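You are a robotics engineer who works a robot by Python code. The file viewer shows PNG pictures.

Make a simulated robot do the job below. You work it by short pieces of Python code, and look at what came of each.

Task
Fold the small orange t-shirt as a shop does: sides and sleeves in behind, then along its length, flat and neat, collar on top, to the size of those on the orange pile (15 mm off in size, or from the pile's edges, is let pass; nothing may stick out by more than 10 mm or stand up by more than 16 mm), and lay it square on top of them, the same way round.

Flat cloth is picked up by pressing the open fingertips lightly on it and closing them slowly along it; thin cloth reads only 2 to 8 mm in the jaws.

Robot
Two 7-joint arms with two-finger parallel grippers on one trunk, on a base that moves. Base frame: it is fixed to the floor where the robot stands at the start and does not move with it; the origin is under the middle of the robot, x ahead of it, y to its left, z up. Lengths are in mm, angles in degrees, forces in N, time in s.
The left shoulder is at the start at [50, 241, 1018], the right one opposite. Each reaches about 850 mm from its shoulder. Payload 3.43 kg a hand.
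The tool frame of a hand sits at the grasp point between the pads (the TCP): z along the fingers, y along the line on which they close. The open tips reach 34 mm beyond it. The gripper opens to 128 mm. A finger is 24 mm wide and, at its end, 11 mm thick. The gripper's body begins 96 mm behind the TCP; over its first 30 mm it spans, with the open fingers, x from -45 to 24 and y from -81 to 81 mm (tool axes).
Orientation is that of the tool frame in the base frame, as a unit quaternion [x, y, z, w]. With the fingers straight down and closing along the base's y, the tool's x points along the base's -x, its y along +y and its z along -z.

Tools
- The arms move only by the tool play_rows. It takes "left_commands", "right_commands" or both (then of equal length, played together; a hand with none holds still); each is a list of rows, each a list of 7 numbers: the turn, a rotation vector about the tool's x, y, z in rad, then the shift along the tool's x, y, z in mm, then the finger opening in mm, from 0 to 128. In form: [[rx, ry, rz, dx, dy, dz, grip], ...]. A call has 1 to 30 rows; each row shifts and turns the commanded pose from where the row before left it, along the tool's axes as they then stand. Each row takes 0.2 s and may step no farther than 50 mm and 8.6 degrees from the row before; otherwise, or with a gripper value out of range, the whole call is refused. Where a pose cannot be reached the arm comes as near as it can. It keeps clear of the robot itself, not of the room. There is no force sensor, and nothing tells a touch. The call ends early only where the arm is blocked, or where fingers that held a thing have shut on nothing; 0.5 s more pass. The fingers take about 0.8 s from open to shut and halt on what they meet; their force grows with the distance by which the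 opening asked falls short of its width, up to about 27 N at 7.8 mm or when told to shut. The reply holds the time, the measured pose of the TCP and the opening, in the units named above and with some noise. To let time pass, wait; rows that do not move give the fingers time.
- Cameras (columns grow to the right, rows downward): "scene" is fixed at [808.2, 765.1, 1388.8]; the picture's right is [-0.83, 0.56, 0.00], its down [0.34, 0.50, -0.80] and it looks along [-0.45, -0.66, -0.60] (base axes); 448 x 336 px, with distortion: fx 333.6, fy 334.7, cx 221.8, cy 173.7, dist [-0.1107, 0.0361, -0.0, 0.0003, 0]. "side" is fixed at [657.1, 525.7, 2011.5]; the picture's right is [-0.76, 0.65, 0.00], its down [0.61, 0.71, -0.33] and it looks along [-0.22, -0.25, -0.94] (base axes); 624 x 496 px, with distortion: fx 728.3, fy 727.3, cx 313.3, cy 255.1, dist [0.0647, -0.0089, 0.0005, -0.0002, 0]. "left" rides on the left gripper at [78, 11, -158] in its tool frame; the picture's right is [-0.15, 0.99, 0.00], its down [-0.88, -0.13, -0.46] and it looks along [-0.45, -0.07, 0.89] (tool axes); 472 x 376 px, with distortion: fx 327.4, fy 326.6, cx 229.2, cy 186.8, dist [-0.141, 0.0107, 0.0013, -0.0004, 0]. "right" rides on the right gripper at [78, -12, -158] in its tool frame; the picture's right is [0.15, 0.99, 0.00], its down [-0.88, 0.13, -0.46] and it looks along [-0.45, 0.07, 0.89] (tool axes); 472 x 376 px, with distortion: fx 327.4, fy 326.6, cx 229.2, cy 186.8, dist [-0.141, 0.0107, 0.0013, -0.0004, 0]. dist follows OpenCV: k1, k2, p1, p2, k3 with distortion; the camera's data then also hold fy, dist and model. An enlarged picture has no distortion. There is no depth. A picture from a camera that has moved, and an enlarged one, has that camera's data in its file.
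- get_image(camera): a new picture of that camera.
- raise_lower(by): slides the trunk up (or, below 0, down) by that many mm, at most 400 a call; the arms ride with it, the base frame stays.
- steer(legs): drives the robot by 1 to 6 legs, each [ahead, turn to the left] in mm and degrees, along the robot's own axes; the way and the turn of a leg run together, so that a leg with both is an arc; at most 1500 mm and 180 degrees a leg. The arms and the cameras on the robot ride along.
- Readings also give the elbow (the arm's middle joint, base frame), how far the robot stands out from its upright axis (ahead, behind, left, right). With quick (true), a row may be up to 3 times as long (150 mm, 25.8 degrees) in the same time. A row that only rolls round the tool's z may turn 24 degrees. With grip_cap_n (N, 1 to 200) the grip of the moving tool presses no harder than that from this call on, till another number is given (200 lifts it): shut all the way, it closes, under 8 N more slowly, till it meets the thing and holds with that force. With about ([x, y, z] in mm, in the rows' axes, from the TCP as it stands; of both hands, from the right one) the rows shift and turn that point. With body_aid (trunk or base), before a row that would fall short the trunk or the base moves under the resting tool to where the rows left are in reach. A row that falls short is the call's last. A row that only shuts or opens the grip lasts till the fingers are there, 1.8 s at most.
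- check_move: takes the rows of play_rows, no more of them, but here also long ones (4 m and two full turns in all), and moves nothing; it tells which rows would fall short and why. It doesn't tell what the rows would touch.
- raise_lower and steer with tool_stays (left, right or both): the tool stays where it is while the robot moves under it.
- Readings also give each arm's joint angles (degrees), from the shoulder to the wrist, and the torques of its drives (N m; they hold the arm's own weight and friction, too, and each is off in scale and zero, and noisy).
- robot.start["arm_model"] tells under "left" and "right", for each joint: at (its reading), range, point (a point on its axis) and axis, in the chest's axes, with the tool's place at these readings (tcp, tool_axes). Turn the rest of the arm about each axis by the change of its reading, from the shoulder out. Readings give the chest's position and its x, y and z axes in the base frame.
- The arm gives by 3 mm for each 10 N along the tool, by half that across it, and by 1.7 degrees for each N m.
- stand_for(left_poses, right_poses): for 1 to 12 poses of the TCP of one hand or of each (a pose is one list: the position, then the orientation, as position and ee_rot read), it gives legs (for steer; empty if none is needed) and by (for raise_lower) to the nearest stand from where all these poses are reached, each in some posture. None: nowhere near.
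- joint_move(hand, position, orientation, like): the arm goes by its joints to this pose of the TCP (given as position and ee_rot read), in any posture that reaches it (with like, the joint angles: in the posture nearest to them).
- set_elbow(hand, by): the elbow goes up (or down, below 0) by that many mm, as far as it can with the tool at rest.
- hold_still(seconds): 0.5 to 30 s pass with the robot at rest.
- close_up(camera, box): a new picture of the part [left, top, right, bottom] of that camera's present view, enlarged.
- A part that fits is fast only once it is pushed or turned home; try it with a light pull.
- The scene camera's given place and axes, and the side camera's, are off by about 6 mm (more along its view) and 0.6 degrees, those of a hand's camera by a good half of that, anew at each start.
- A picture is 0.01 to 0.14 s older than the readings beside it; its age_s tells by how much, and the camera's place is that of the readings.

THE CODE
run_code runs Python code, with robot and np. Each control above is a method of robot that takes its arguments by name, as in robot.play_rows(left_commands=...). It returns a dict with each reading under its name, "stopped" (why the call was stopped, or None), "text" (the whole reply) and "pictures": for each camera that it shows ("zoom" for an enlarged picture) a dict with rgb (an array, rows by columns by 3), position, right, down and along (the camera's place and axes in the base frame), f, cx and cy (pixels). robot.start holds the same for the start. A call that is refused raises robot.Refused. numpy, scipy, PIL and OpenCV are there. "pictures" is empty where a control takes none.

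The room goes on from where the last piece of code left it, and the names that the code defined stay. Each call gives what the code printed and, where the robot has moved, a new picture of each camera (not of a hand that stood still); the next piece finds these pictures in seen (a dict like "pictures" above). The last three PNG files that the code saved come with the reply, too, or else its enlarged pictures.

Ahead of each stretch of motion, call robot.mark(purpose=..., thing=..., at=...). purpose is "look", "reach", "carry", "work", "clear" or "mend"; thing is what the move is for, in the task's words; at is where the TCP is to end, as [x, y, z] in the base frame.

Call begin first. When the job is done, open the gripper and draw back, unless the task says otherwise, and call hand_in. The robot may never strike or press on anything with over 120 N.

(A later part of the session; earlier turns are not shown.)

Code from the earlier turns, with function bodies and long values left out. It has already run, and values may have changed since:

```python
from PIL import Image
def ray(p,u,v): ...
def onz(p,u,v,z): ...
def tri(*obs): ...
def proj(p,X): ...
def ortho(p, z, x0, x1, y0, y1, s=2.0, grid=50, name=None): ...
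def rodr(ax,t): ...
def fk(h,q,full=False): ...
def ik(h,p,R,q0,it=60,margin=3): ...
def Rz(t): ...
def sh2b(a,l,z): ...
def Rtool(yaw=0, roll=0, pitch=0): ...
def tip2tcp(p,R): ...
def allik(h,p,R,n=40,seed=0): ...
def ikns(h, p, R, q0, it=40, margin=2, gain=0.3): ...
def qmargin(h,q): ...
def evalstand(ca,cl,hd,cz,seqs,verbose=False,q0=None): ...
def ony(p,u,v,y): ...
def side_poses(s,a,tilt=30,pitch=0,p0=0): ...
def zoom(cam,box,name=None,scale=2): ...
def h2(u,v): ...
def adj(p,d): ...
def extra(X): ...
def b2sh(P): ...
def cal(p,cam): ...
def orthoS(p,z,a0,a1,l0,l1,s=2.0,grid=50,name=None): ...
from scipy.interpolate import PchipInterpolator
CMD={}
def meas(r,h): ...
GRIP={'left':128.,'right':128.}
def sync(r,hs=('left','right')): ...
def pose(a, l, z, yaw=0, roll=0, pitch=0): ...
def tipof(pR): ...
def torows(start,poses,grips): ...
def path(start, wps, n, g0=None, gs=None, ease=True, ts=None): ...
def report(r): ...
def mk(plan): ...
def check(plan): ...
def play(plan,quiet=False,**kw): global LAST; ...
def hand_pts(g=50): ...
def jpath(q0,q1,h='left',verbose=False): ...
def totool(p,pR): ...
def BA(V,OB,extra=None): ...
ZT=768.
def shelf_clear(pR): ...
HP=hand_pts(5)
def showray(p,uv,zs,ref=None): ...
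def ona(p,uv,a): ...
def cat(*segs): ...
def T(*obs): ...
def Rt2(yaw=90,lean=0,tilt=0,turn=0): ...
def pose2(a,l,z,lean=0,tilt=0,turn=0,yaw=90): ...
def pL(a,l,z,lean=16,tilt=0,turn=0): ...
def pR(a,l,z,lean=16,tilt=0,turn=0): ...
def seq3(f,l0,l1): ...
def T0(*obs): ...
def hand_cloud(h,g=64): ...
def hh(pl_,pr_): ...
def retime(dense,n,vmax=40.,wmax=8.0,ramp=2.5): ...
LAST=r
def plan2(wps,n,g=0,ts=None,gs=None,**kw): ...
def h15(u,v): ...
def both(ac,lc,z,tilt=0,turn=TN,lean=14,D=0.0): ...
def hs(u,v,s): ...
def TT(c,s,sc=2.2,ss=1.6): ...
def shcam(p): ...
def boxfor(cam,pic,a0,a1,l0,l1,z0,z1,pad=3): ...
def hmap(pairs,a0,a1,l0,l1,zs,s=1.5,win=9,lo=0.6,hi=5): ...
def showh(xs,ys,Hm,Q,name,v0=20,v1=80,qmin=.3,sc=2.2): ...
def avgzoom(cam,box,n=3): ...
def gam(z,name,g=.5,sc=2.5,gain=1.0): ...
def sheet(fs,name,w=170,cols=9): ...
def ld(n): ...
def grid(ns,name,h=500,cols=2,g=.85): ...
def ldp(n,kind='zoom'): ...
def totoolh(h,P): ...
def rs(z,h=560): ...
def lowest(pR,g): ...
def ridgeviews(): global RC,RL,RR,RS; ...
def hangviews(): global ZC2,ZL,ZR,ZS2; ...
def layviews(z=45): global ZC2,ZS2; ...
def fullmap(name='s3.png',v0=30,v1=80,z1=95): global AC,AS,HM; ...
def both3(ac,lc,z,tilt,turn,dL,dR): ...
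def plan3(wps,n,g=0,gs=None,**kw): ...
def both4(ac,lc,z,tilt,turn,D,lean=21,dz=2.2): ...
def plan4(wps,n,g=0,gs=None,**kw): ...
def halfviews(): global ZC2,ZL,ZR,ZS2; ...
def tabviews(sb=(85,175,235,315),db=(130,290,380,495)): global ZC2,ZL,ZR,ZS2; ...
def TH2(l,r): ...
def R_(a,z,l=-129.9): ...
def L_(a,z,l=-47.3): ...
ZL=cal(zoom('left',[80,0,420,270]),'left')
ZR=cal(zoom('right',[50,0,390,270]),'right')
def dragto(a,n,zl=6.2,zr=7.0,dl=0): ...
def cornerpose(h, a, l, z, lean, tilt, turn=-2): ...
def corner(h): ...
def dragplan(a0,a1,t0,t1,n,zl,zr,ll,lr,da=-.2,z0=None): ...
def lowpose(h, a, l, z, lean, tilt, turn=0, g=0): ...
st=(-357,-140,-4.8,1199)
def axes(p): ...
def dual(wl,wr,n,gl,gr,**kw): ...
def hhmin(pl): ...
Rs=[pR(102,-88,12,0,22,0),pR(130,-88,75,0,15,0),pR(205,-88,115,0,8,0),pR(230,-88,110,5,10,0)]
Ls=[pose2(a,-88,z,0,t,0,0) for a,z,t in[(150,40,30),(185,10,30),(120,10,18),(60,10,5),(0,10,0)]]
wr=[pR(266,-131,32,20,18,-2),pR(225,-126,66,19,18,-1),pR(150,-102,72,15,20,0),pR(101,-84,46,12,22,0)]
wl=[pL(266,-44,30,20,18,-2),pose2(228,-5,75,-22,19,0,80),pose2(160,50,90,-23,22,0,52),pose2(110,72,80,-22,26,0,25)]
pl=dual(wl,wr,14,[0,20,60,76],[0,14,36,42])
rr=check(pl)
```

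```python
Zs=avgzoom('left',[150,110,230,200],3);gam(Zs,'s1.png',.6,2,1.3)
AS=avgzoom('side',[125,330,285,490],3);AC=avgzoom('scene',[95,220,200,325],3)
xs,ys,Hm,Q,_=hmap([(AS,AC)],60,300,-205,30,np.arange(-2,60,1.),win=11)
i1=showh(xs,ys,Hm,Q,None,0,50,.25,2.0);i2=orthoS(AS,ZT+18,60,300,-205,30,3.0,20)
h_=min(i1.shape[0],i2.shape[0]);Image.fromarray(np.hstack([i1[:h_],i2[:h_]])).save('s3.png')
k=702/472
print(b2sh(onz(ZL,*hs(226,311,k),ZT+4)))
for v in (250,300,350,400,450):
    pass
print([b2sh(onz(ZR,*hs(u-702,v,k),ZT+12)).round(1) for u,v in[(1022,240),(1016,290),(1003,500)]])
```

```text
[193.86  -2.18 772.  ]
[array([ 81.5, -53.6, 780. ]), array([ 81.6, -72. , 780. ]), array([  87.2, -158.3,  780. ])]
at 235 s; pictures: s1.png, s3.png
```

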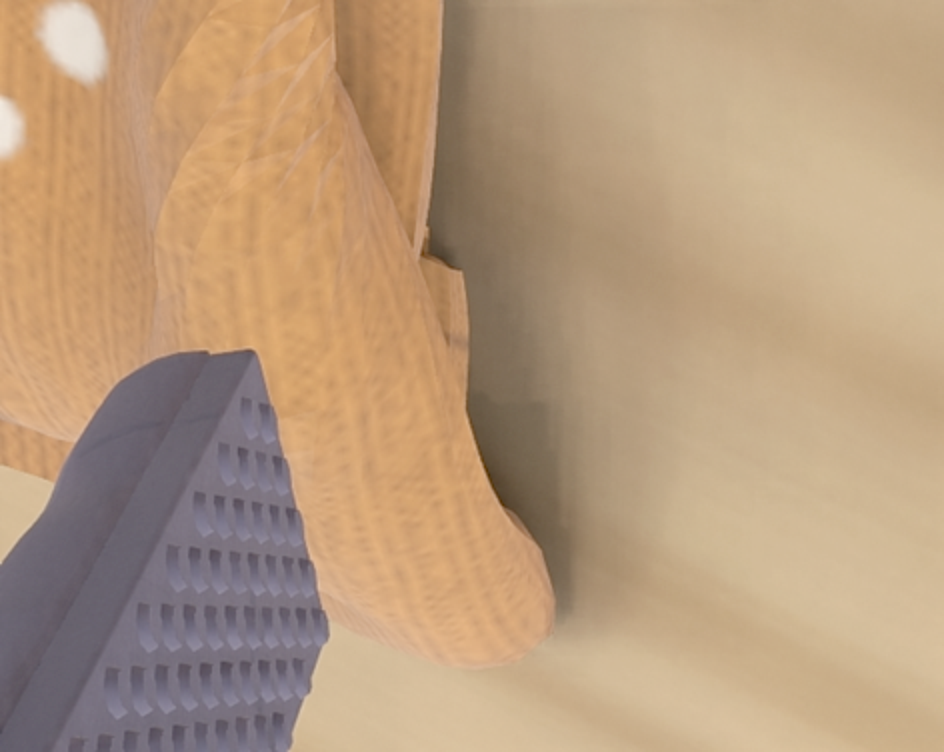

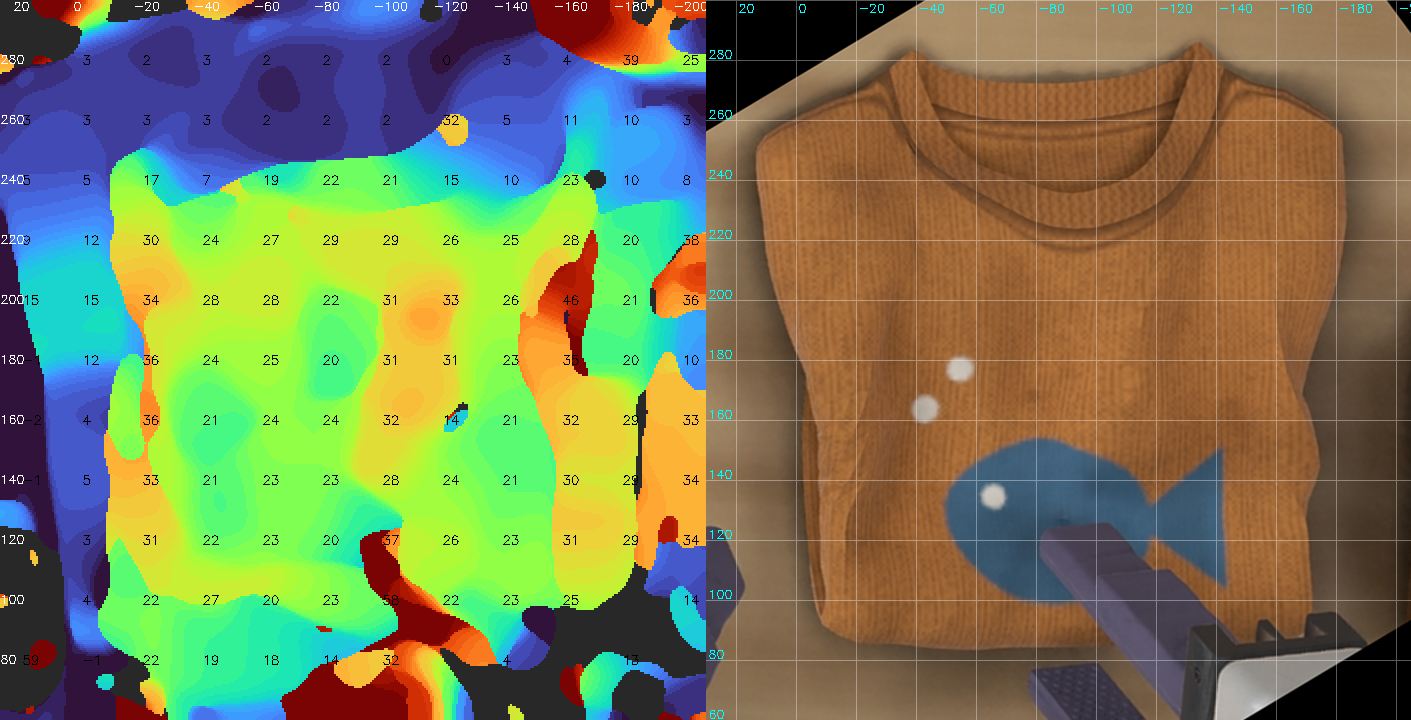

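```python
seg1=path(CMD['right'],[pR(100,-85,24,12,14,0),pR(100,-85,10.5,12,10,0)],5,42)
seg2=([pR(a,-85,z,12,10,0) for a,z in[(100,10),(100,9.5),(99.5,9),(99,8.6),(99,8.2),(99,8),(99,8)]],[42,35,28,22,16,0,0])
pl={'right':cat(seg1,seg2)}
rr=check(pl)
if 'every row is in reach' in rr['text']:
    robot.mark(purpose='mend',thing='small orange t-shirt',at=[float(x) for x in pl['right'][0][-1][0]])
    play(pl)
    ZC2=avgzoom('scene',(85,175,235,315),2);gam(ZC2,'s1.png',.85,2.4,1.1)
    ZL=cal(zoom('left',[0,0,260,210]),'left');ZR=cal(zoom('right',[110,0,400,270]),'right')
    Image.fromarray(np.hstack([rs(ZL),rs(ZR)])).save('s3.png')
```

```text
right_commands 12 max step 11.5 4.1
every row is in reach
left tip [110.   72.3  78.7] err [-0.2  0.3 -1.3] rot [-0.1 -0.1  0.2] gap 75.9 q [  72.   79.  -98.  124. -117.   39. -101.] tq [6.43, 3.68, 8.93, 2.43, -0.14, -0.74, 0.05]
right tip [ 98.2 -86.2   7.8] err [-0.7 -1.1 -0.2] rot [-0.1  0.1 -0.1] gap 6.9 q [  93.   -2. -125.   84.  -93.   43.   -5.] tq [12.51, 0.13, 4.4, -1.43, -0.07, -0.02, 0.03]
clock 243.2 stopped None chest [208.8, 62.0, 1199.2] [205.9, 61.2, 13.5]
at 243 s; pictures: scene, right, side, s1.png, s3.png
```

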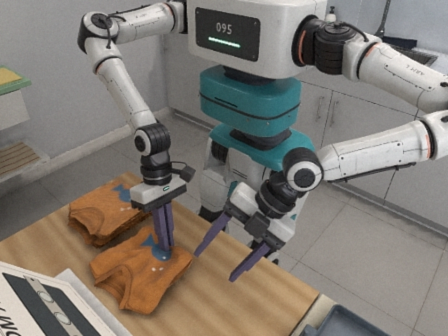

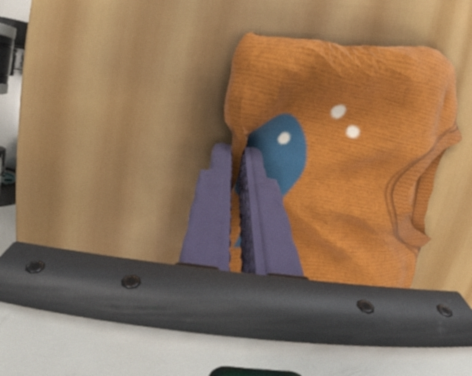

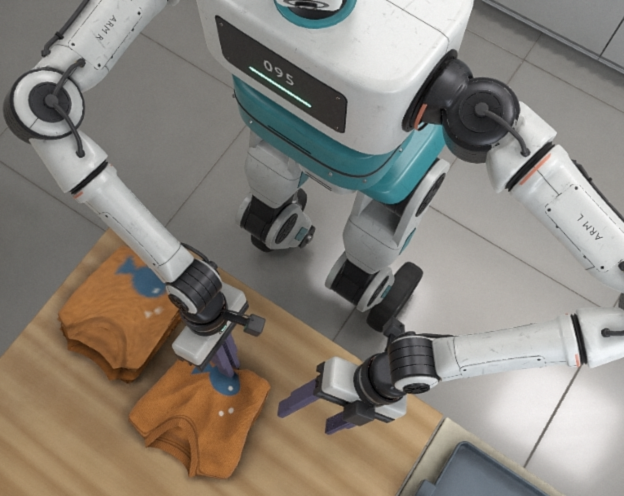

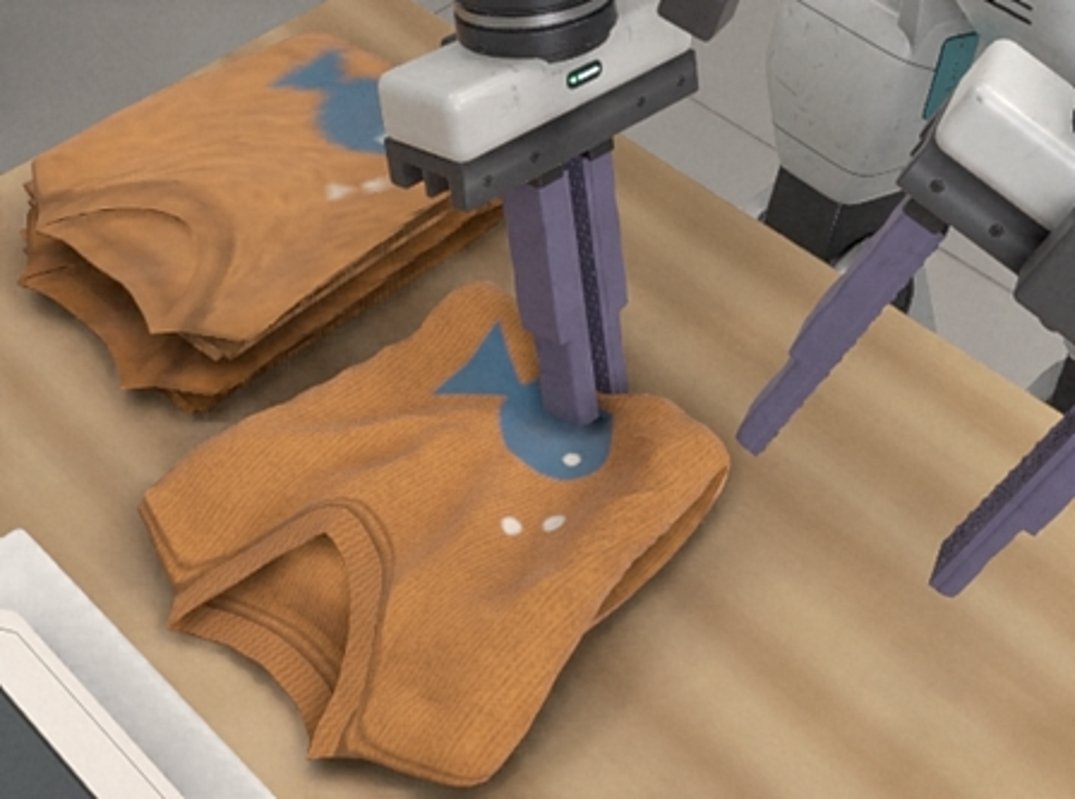

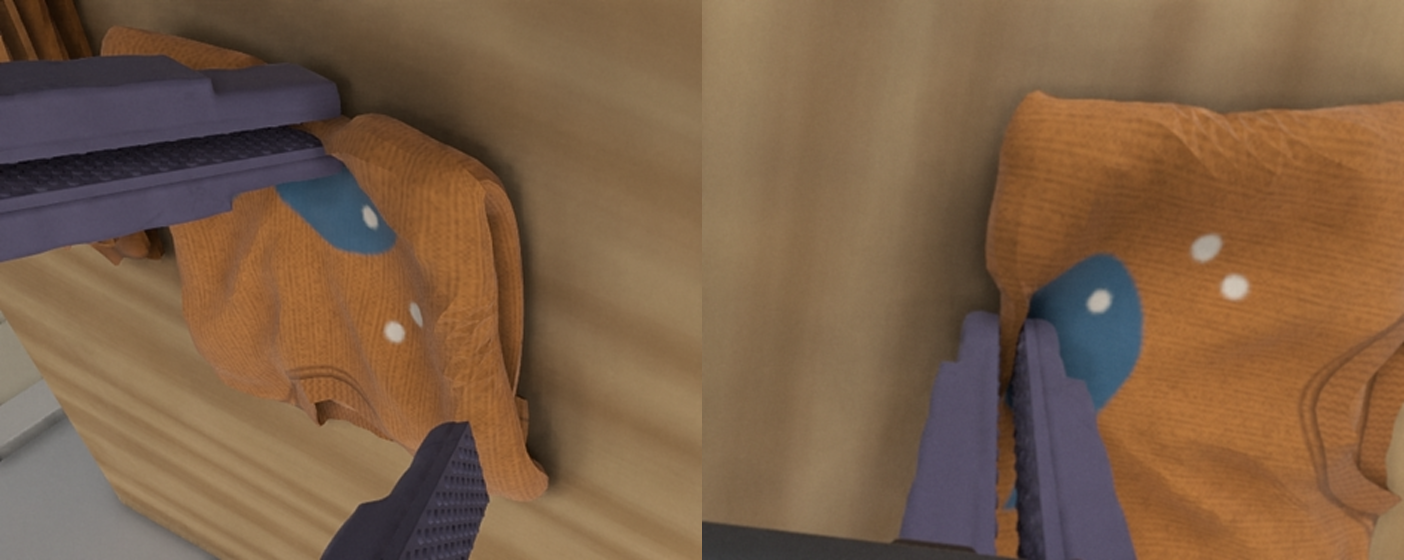

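```python
wr=[pR(106,-85,45,12,10,0),pR(135,-85,92,12,10,0),pR(183,-85,121,11,9,0),pR(236,-85,127,10,9,0)]
dense={'right':path(CMD['right'],wr,400,0,None,ease=False)};pl=retime(dense,13)
rr=check(pl);print(hhmin(pl))
if 'every row is in reach' in rr['text']:
    robot.mark(purpose='mend',thing='small orange t-shirt',at=[float(x) for x in pl['right'][0][-1][0]])
    play(pl)
    ZC2=avgzoom('scene',(85,175,235,315),2);gam(ZC2,'s1.png',.85,2.4,1.1)
    ZS2=avgzoom('side',(130,290,380,495),2);gam(ZS2,'s2.png',.9,1.5,1.1)
    ZL=cal(zoom('left',[0,40,260,250]),'left');ZR=cal(zoom('right',[50,0,390,270]),'right')
    Image.fromarray(np.hstack([rs(ZL),rs(ZR)])).save('s3.png')
```

```text
right_commands 13 max step 20.5 0.6
every row is in reach
77
left tip [110.2  72.4  78.6] err [ 0.1  0.4 -1.4] rot [-0.1 -0.1  0.2] gap 75.9 q [  72.   79.  -98.  124. -117.   39. -101.] tq [6.32, 3.96, 8.85, 2.38, -0.11, -0.78, 0.01]
right tip [234.9 -85.7 125.7] err [-1.3 -0.8 -1.4] rot [ 0.1 -0.3 -0. ] gap 3.5 q [  94.  -10. -110.   46.  -73.   65.  -43.] tq [16.47, 0.39, 4.01, -1.87, -0.02, -0.25, 0.07]
clock 246.1 stopped None chest [209.0, 62.3, 1199.2] [205.9, 61.2, 13.5]
at 246 s; pictures: scene, right, side, s1.png, s2.png, s3.png
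```

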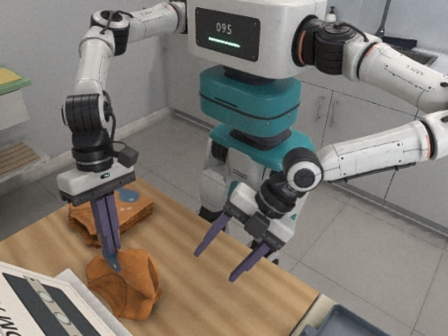

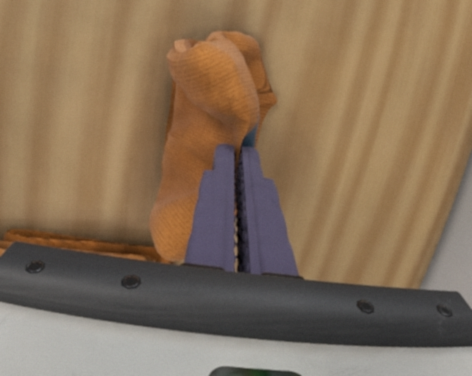

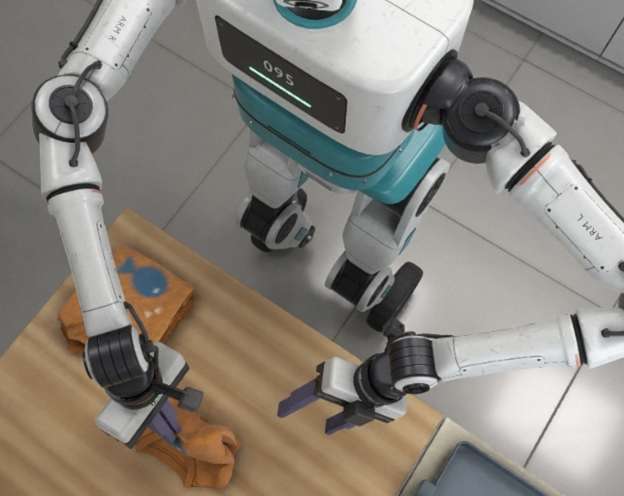

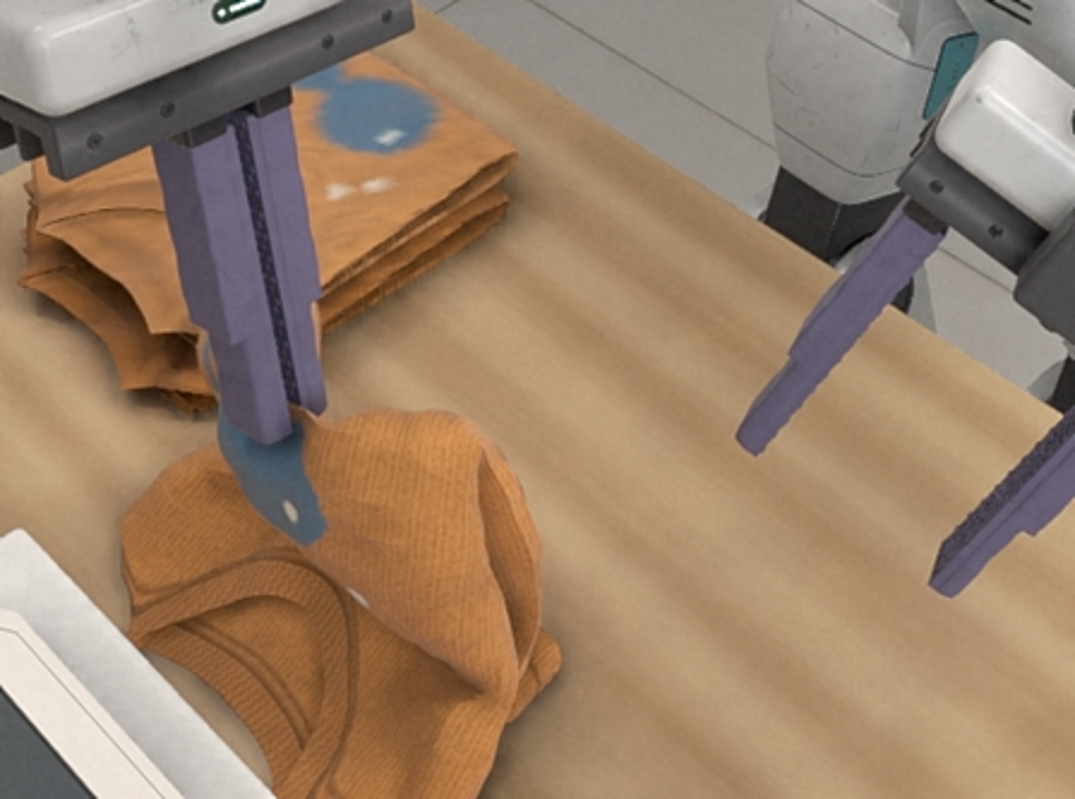

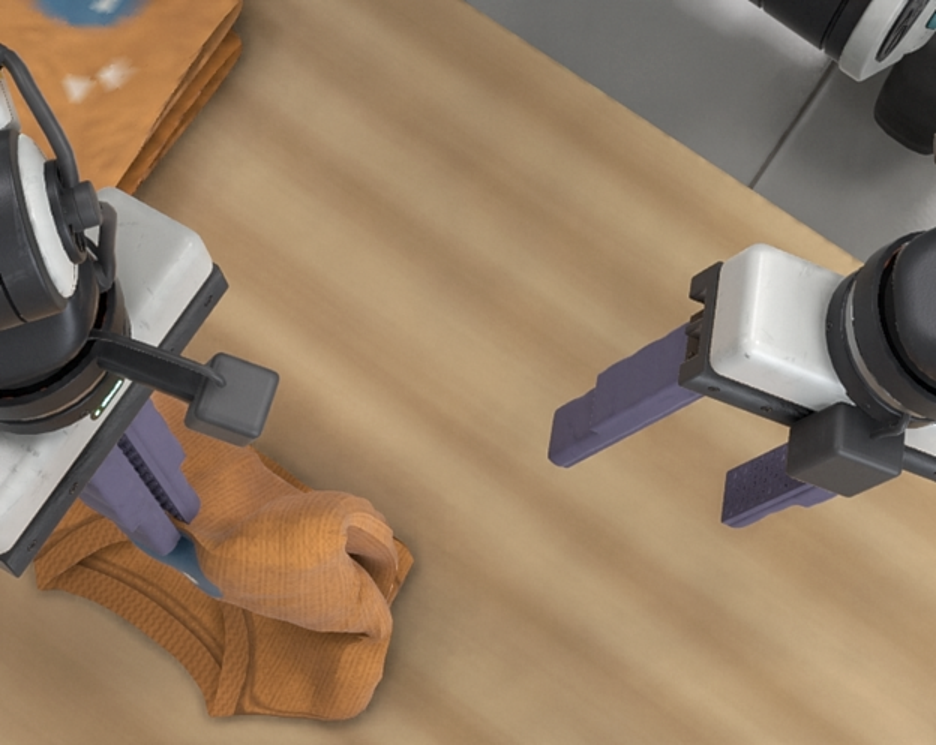

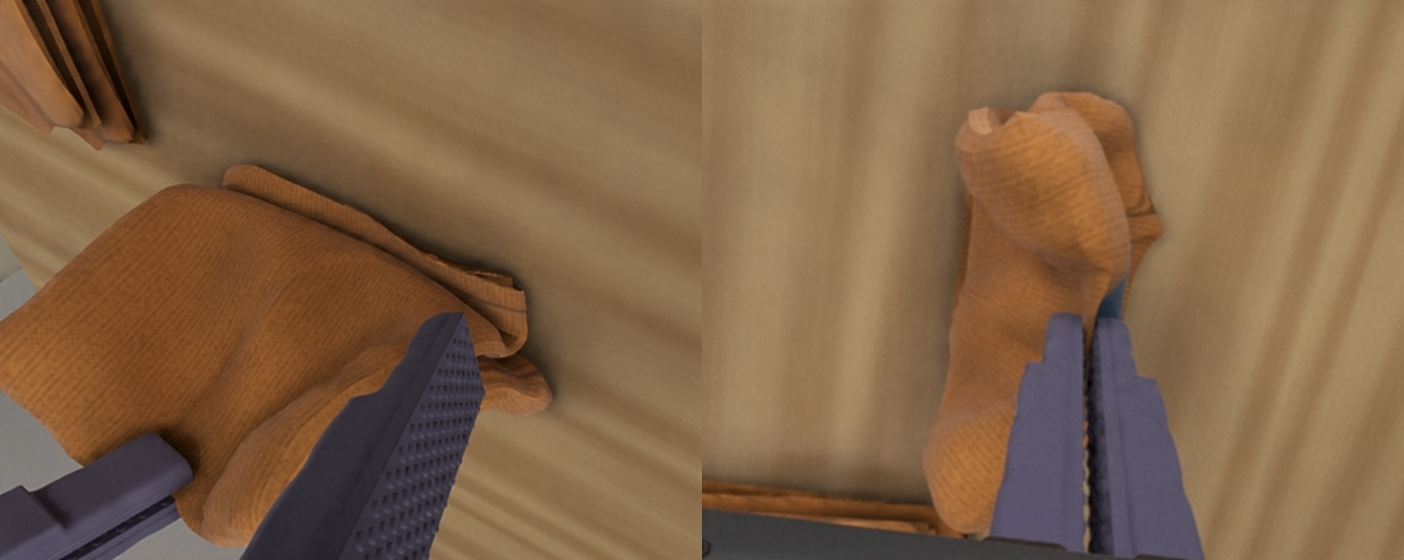

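```python
wl=[pose2(122,20,72,-14,31,0,15),pose2(145,-55,52,-4,37,0,4),pose2(168,-84,32,0,40,0,0)]
wr=[pR(238,-85,138,10,9,0),pR(240,-85,146,10,9,0),pR(241,-85,149,10,9,0)]
pl=dual(wl,wr,11,[76,78,78],[0,0,0])
rr=check(pl);print(hhmin(pl),hh(pose2(212,-84,10,0,40,0,0),wr[-1]))
if 'every row is in reach' in rr['text'] and hhmin(pl)>=24:
    robot.mark(purpose='mend',thing='small orange t-shirt',at=[float(x) for x in pl['left'][0][-1][0]])
    play(pl)
    ZC2=avgzoom('scene',(85,175,235,315),2);gam(ZC2,'s1.png',.85,2.4,1.1)
    ZS2=avgzoom('side',(130,290,380,495),2);gam(ZS2,'s2.png',.9,1.5,1.1)
    ZL=cal(zoom('left',[60,40,400,310]),'left');ZR=cal(zoom('right',[50,0,390,270]),'right')
    Image.fromarray(np.hstack([rs(ZL),rs(ZR)])).save('s3.png')
```

```text
left_commands 11 max step 25.6 5.1
right_commands 11 max step 2.9 0.0
every row is in reach
71 32
left tip [167.4 -84.   30.2] err [-0.7  0.  -1.8] rot [-0.1 -0.2  0. ] gap 78.9 q [  68.   29. -103.  110. -158.   80.  -79.] tq [10.98, 0.92, 8.99, 3.23, -0.58, 0.07, 0.03]
right tip [240.4 -86.2 147.8] err [-0.7 -1.2 -1.3] rot [ 0.1 -0.3 -0. ] gap 3.5 q [  95.  -10. -108.   44.  -72.   67.  -44.] tq [16.42, -0.12, 4.19, -2.13, 0.07, -0.21, 0.03]
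clock 249.0 stopped None chest [209.0, 62.2, 1198.4] [205.9, 61.2, 13.5]
at 249 s; pictures: scene, right, left, side, s1.png, s2.png, s3.png
```

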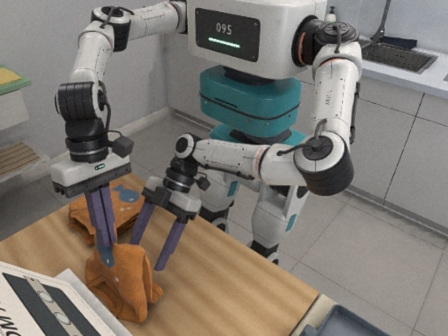

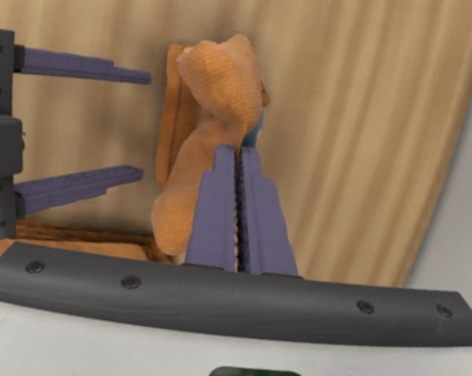

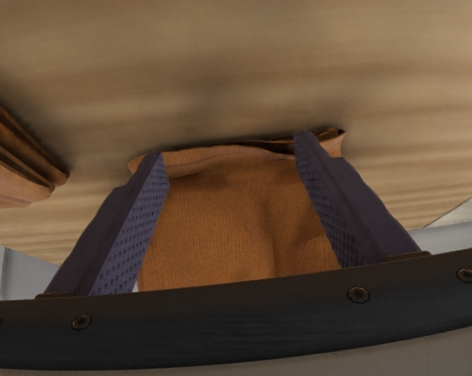

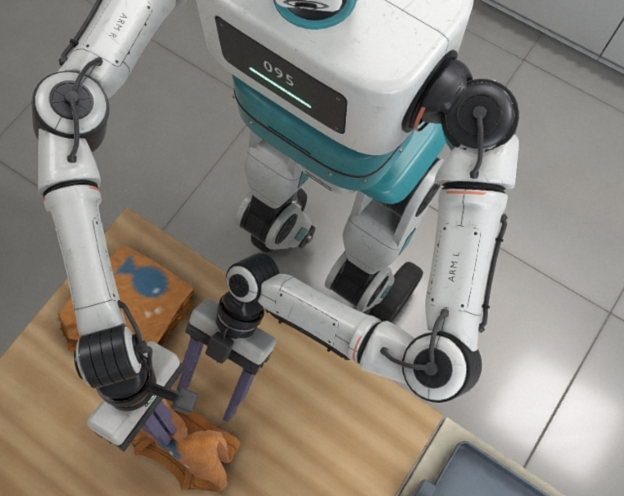

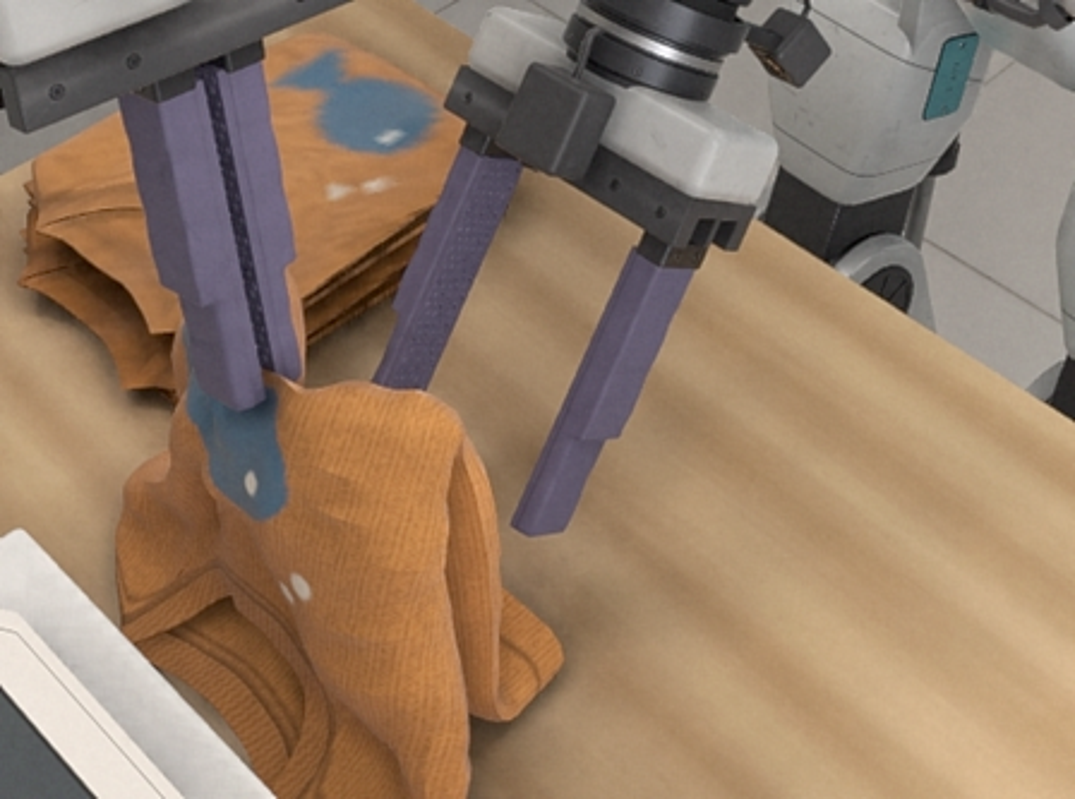

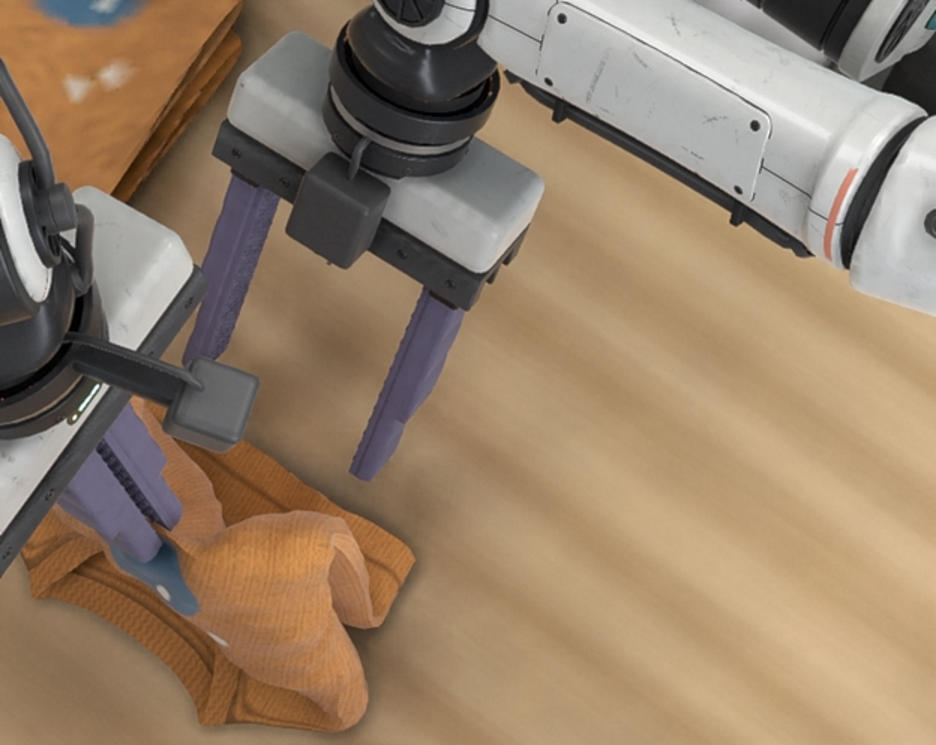

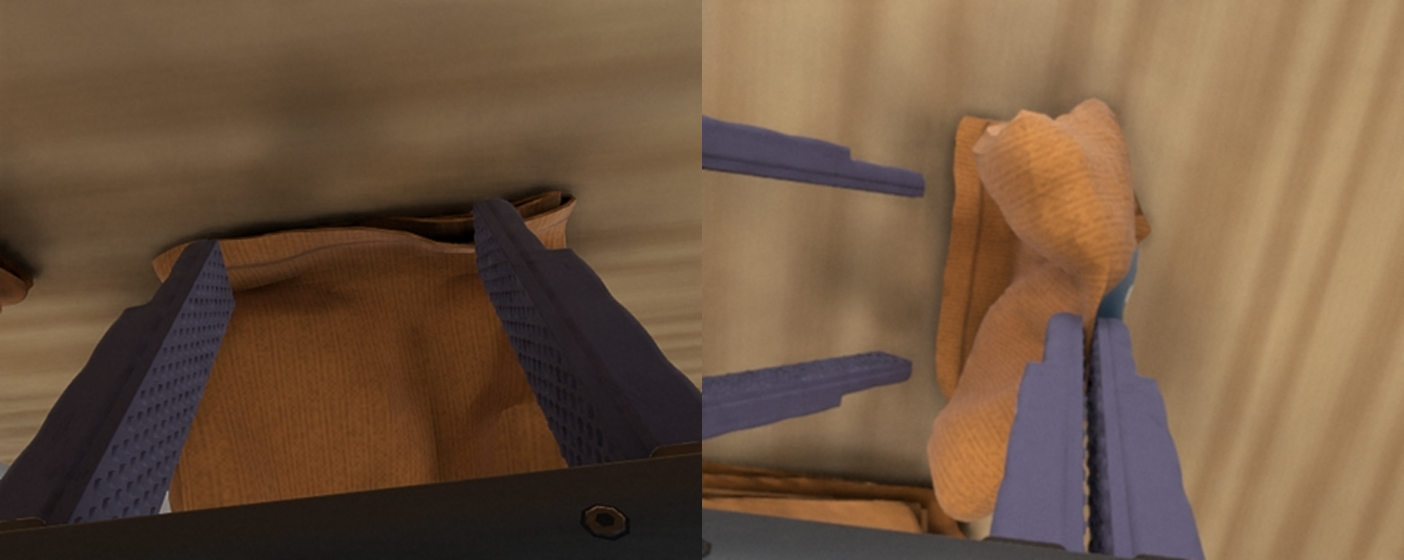

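```python
print('hemL',TT((563,657),(415,558),2.4,1.5),TH2((575,198),(965,117)))
print('hemR',TH2((153,265),(944,392)))
print('foot end L',TT((505,720),(378,627),2.4,1.5))
for u,v in [(955,170),(948,230),(942,290),(937,350)]:print(b2sh(onz(ZR,*hs(u-702,v,k),ZT+8)).round(1))
print(lowest(pose2(212,-84,15,0,40,0,0),78),LAST['left_joint angles'])
```

```text
hemL (array([191.8,  -4.4,   5.8]), array([0., 0.])) (array([190.6,  -4.3,   7.2]), array([1.2, 1.2]))
hemR (array([ 191.5, -155.7,    9.1]), array([4., 4.]))
foot end L (array([224.9,  -1.5,   8.2]), array([0.9, 0.9]))
[188.2 -31.5 776. ]
[187.2 -61.9 776. ]
[186.6 -93.9 776. ]
[ 186.6 -127.7  776. ]
[ 202.8 -134.     7.3] [68.0, 28.9, -103.2, 110.1, -157.8, 80.1, -79.0]
at 249 s; pictures: none, as the robot has not moved
```

```python
def Lpress(a,z,t,l=-82,g=78):
    # near (lowest) edge of the open left fingertips at (a,z)
    r=np.radians(t);return pose2(a+12*np.cos(r),l,z+12*np.sin(r),0,t,0,0)
pl={'left':path(CMD['left'],[Lpress(192,22,39),Lpress(201,13,38),Lpress(202,7.0,38)],6,78)}
rr=check(pl);print(hhmin(pl))
if 'every row is in reach' in rr['text'] and hhmin(pl)>=22:
    robot.mark(purpose='mend',thing='small orange t-shirt',at=[float(x) for x in pl['left'][0][-1][0]])
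    play(pl)
    ZC2=avgzoom('scene',(85,175,235,315),2);gam(ZC2,'s1.png',.85,2.4,1.1)
    ZL=cal(zoom('left',[60,40,400,310]),'left');ZR=cal(zoom('right',[50,0,390,270]),'right')
    Image.fromarray(np.hstack([rs(ZL),rs(ZR)])).save('s3.png')
```

```text
left_commands 6 max step 13.9 0.9
every row is in reach
29
left tip [211.2 -81.9  13.6] err [-0.4  0.1 -0.9] rot [ 0.1 -0.2  0. ] gap 77.9 q [  69.   27. -102.   99. -153.   72.  -84.] tq [11.62, 0.88, 8.95, 2.66, -0.49, 0.11, 0.03]
right tip [240.3 -86.1 147.6] err [-0.8 -1.2 -1.5] rot [ 0.1 -0.3 -0. ] gap 3.5 q [  95.  -10. -108.   44.  -72.   67.  -44.] tq [16.68, 0.35, 4.24, -2.25, 0.09, -0.16, 0.02]
clock 251.4 stopped None chest [209.0, 62.1, 1198.4] [205.9, 61.2, 13.5]
at 252 s; pictures: scene, left, side, s1.png, s3.png
```

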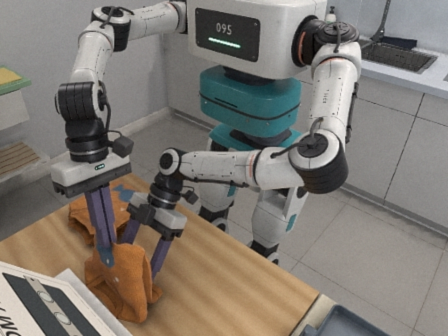

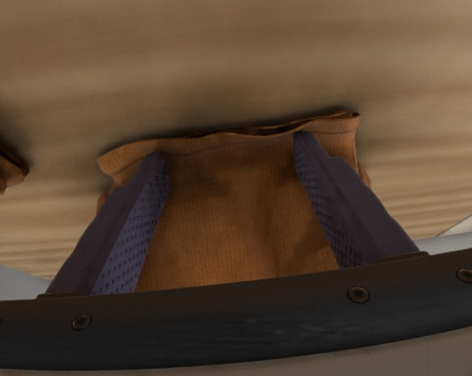

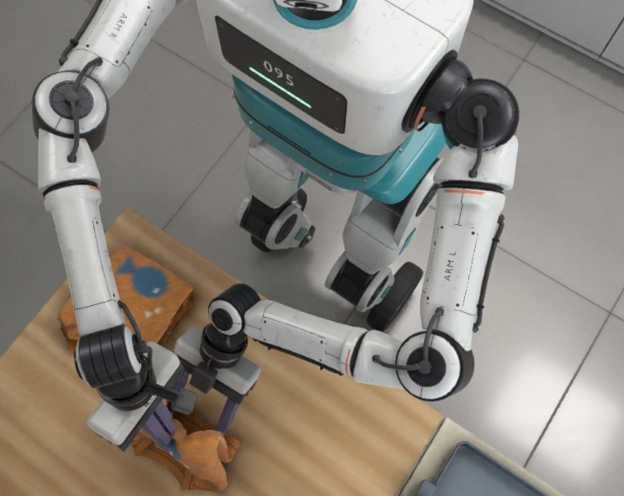

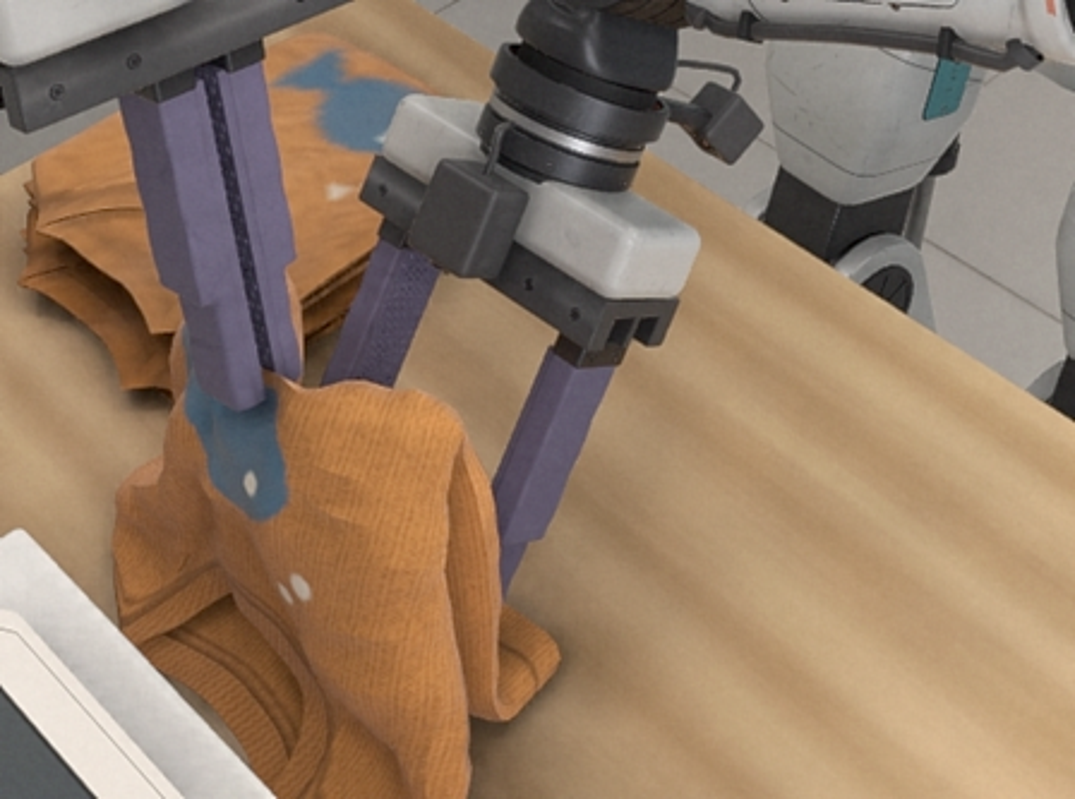

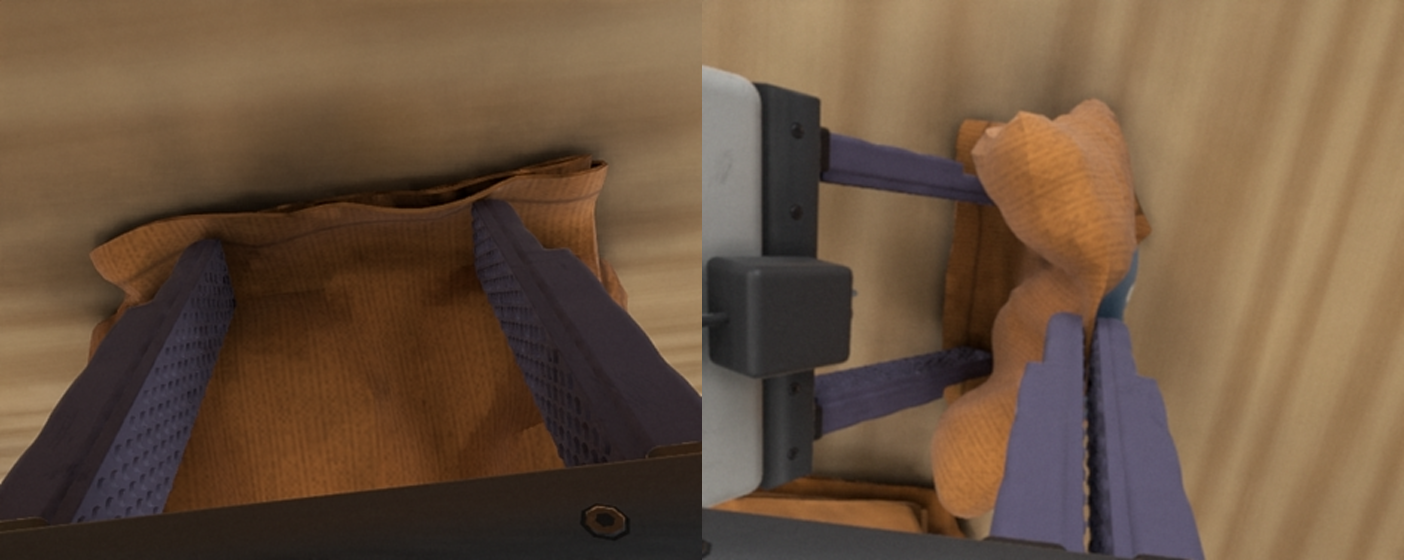

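```python
n=17
u=np.arange(1,n+1)/n;u=u-0.75*np.sin(2*np.pi*u)/(2*np.pi)
Ls=[Lpress(202,5.5,38)]+[Lpress(202-202*x,5.5+1.2*x,38-26*x) for x in u]
Ra=PchipInterpolator([0,.36,.75,1],[[241,149],[218,134],[176,99],[142,64]])(u)
Rs=[CMD['right']]+[pR(a,-85,z,10+2*x,9-4*x,0) for (a,z),x in zip(Ra,u)]
pl={'left':(Ls,[78]*len(Ls)),'right':(Rs,[0]*len(Rs))}
rr=check(pl);print(hhmin(pl))
if 'every row is in reach' in rr['text'] and hhmin(pl)>=22:
    robot.mark(purpose='mend',thing='small orange t-shirt',at=[float(x) for x in pl['left'][0][-1][0]])
    play(pl)
    ZC2=avgzoom('scene',(85,175,235,335),2);gam(ZC2,'s1.png',.85,2.4,1.1)
    ZS2=avgzoom('side',(120,270,380,495),2);gam(ZS2,'s2.png',.9,1.5,1.1)
    ZL=cal(zoom('left',[60,40,400,310]),'left');ZR=cal(zoom('right',[0,0,472,376]),'right')
    Image.fromarray(np.hstack([rs(ZL),rs(ZR)])).save('s3.png')
```

```text
left_commands 18 max step 19.1 2.7
right_commands 18 max step 14.9 0.5
every row is in reach
28
left tip [ 11.2 -81.2   8.1] err [-0.8  0.8 -1.2] rot [ 0.  -0.4 -0.4] gap 77.9 q [  67.   31. -100.  121. -131.   85.  -80.] tq [8.0, 1.18, 6.54, 3.41, -0.03, 0.01, 0.11]
right tip [141.1 -86.2  62.8] err [-0.9 -1.2 -1.2] rot [ 0.  -0.1 -0.2] gap 3.5 q [  93.   -2. -116.   72.  -78.   54.  -25.] tq [15.36, 0.04, 5.59, -1.88, 0.14, -0.04, -0.01]
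clock 255.6 stopped None chest [209.0, 62.1, 1198.9] [205.9, 61.2, 13.5]
at 256 s; pictures: scene, right, left, side, s1.png, s2.png, s3.png
```

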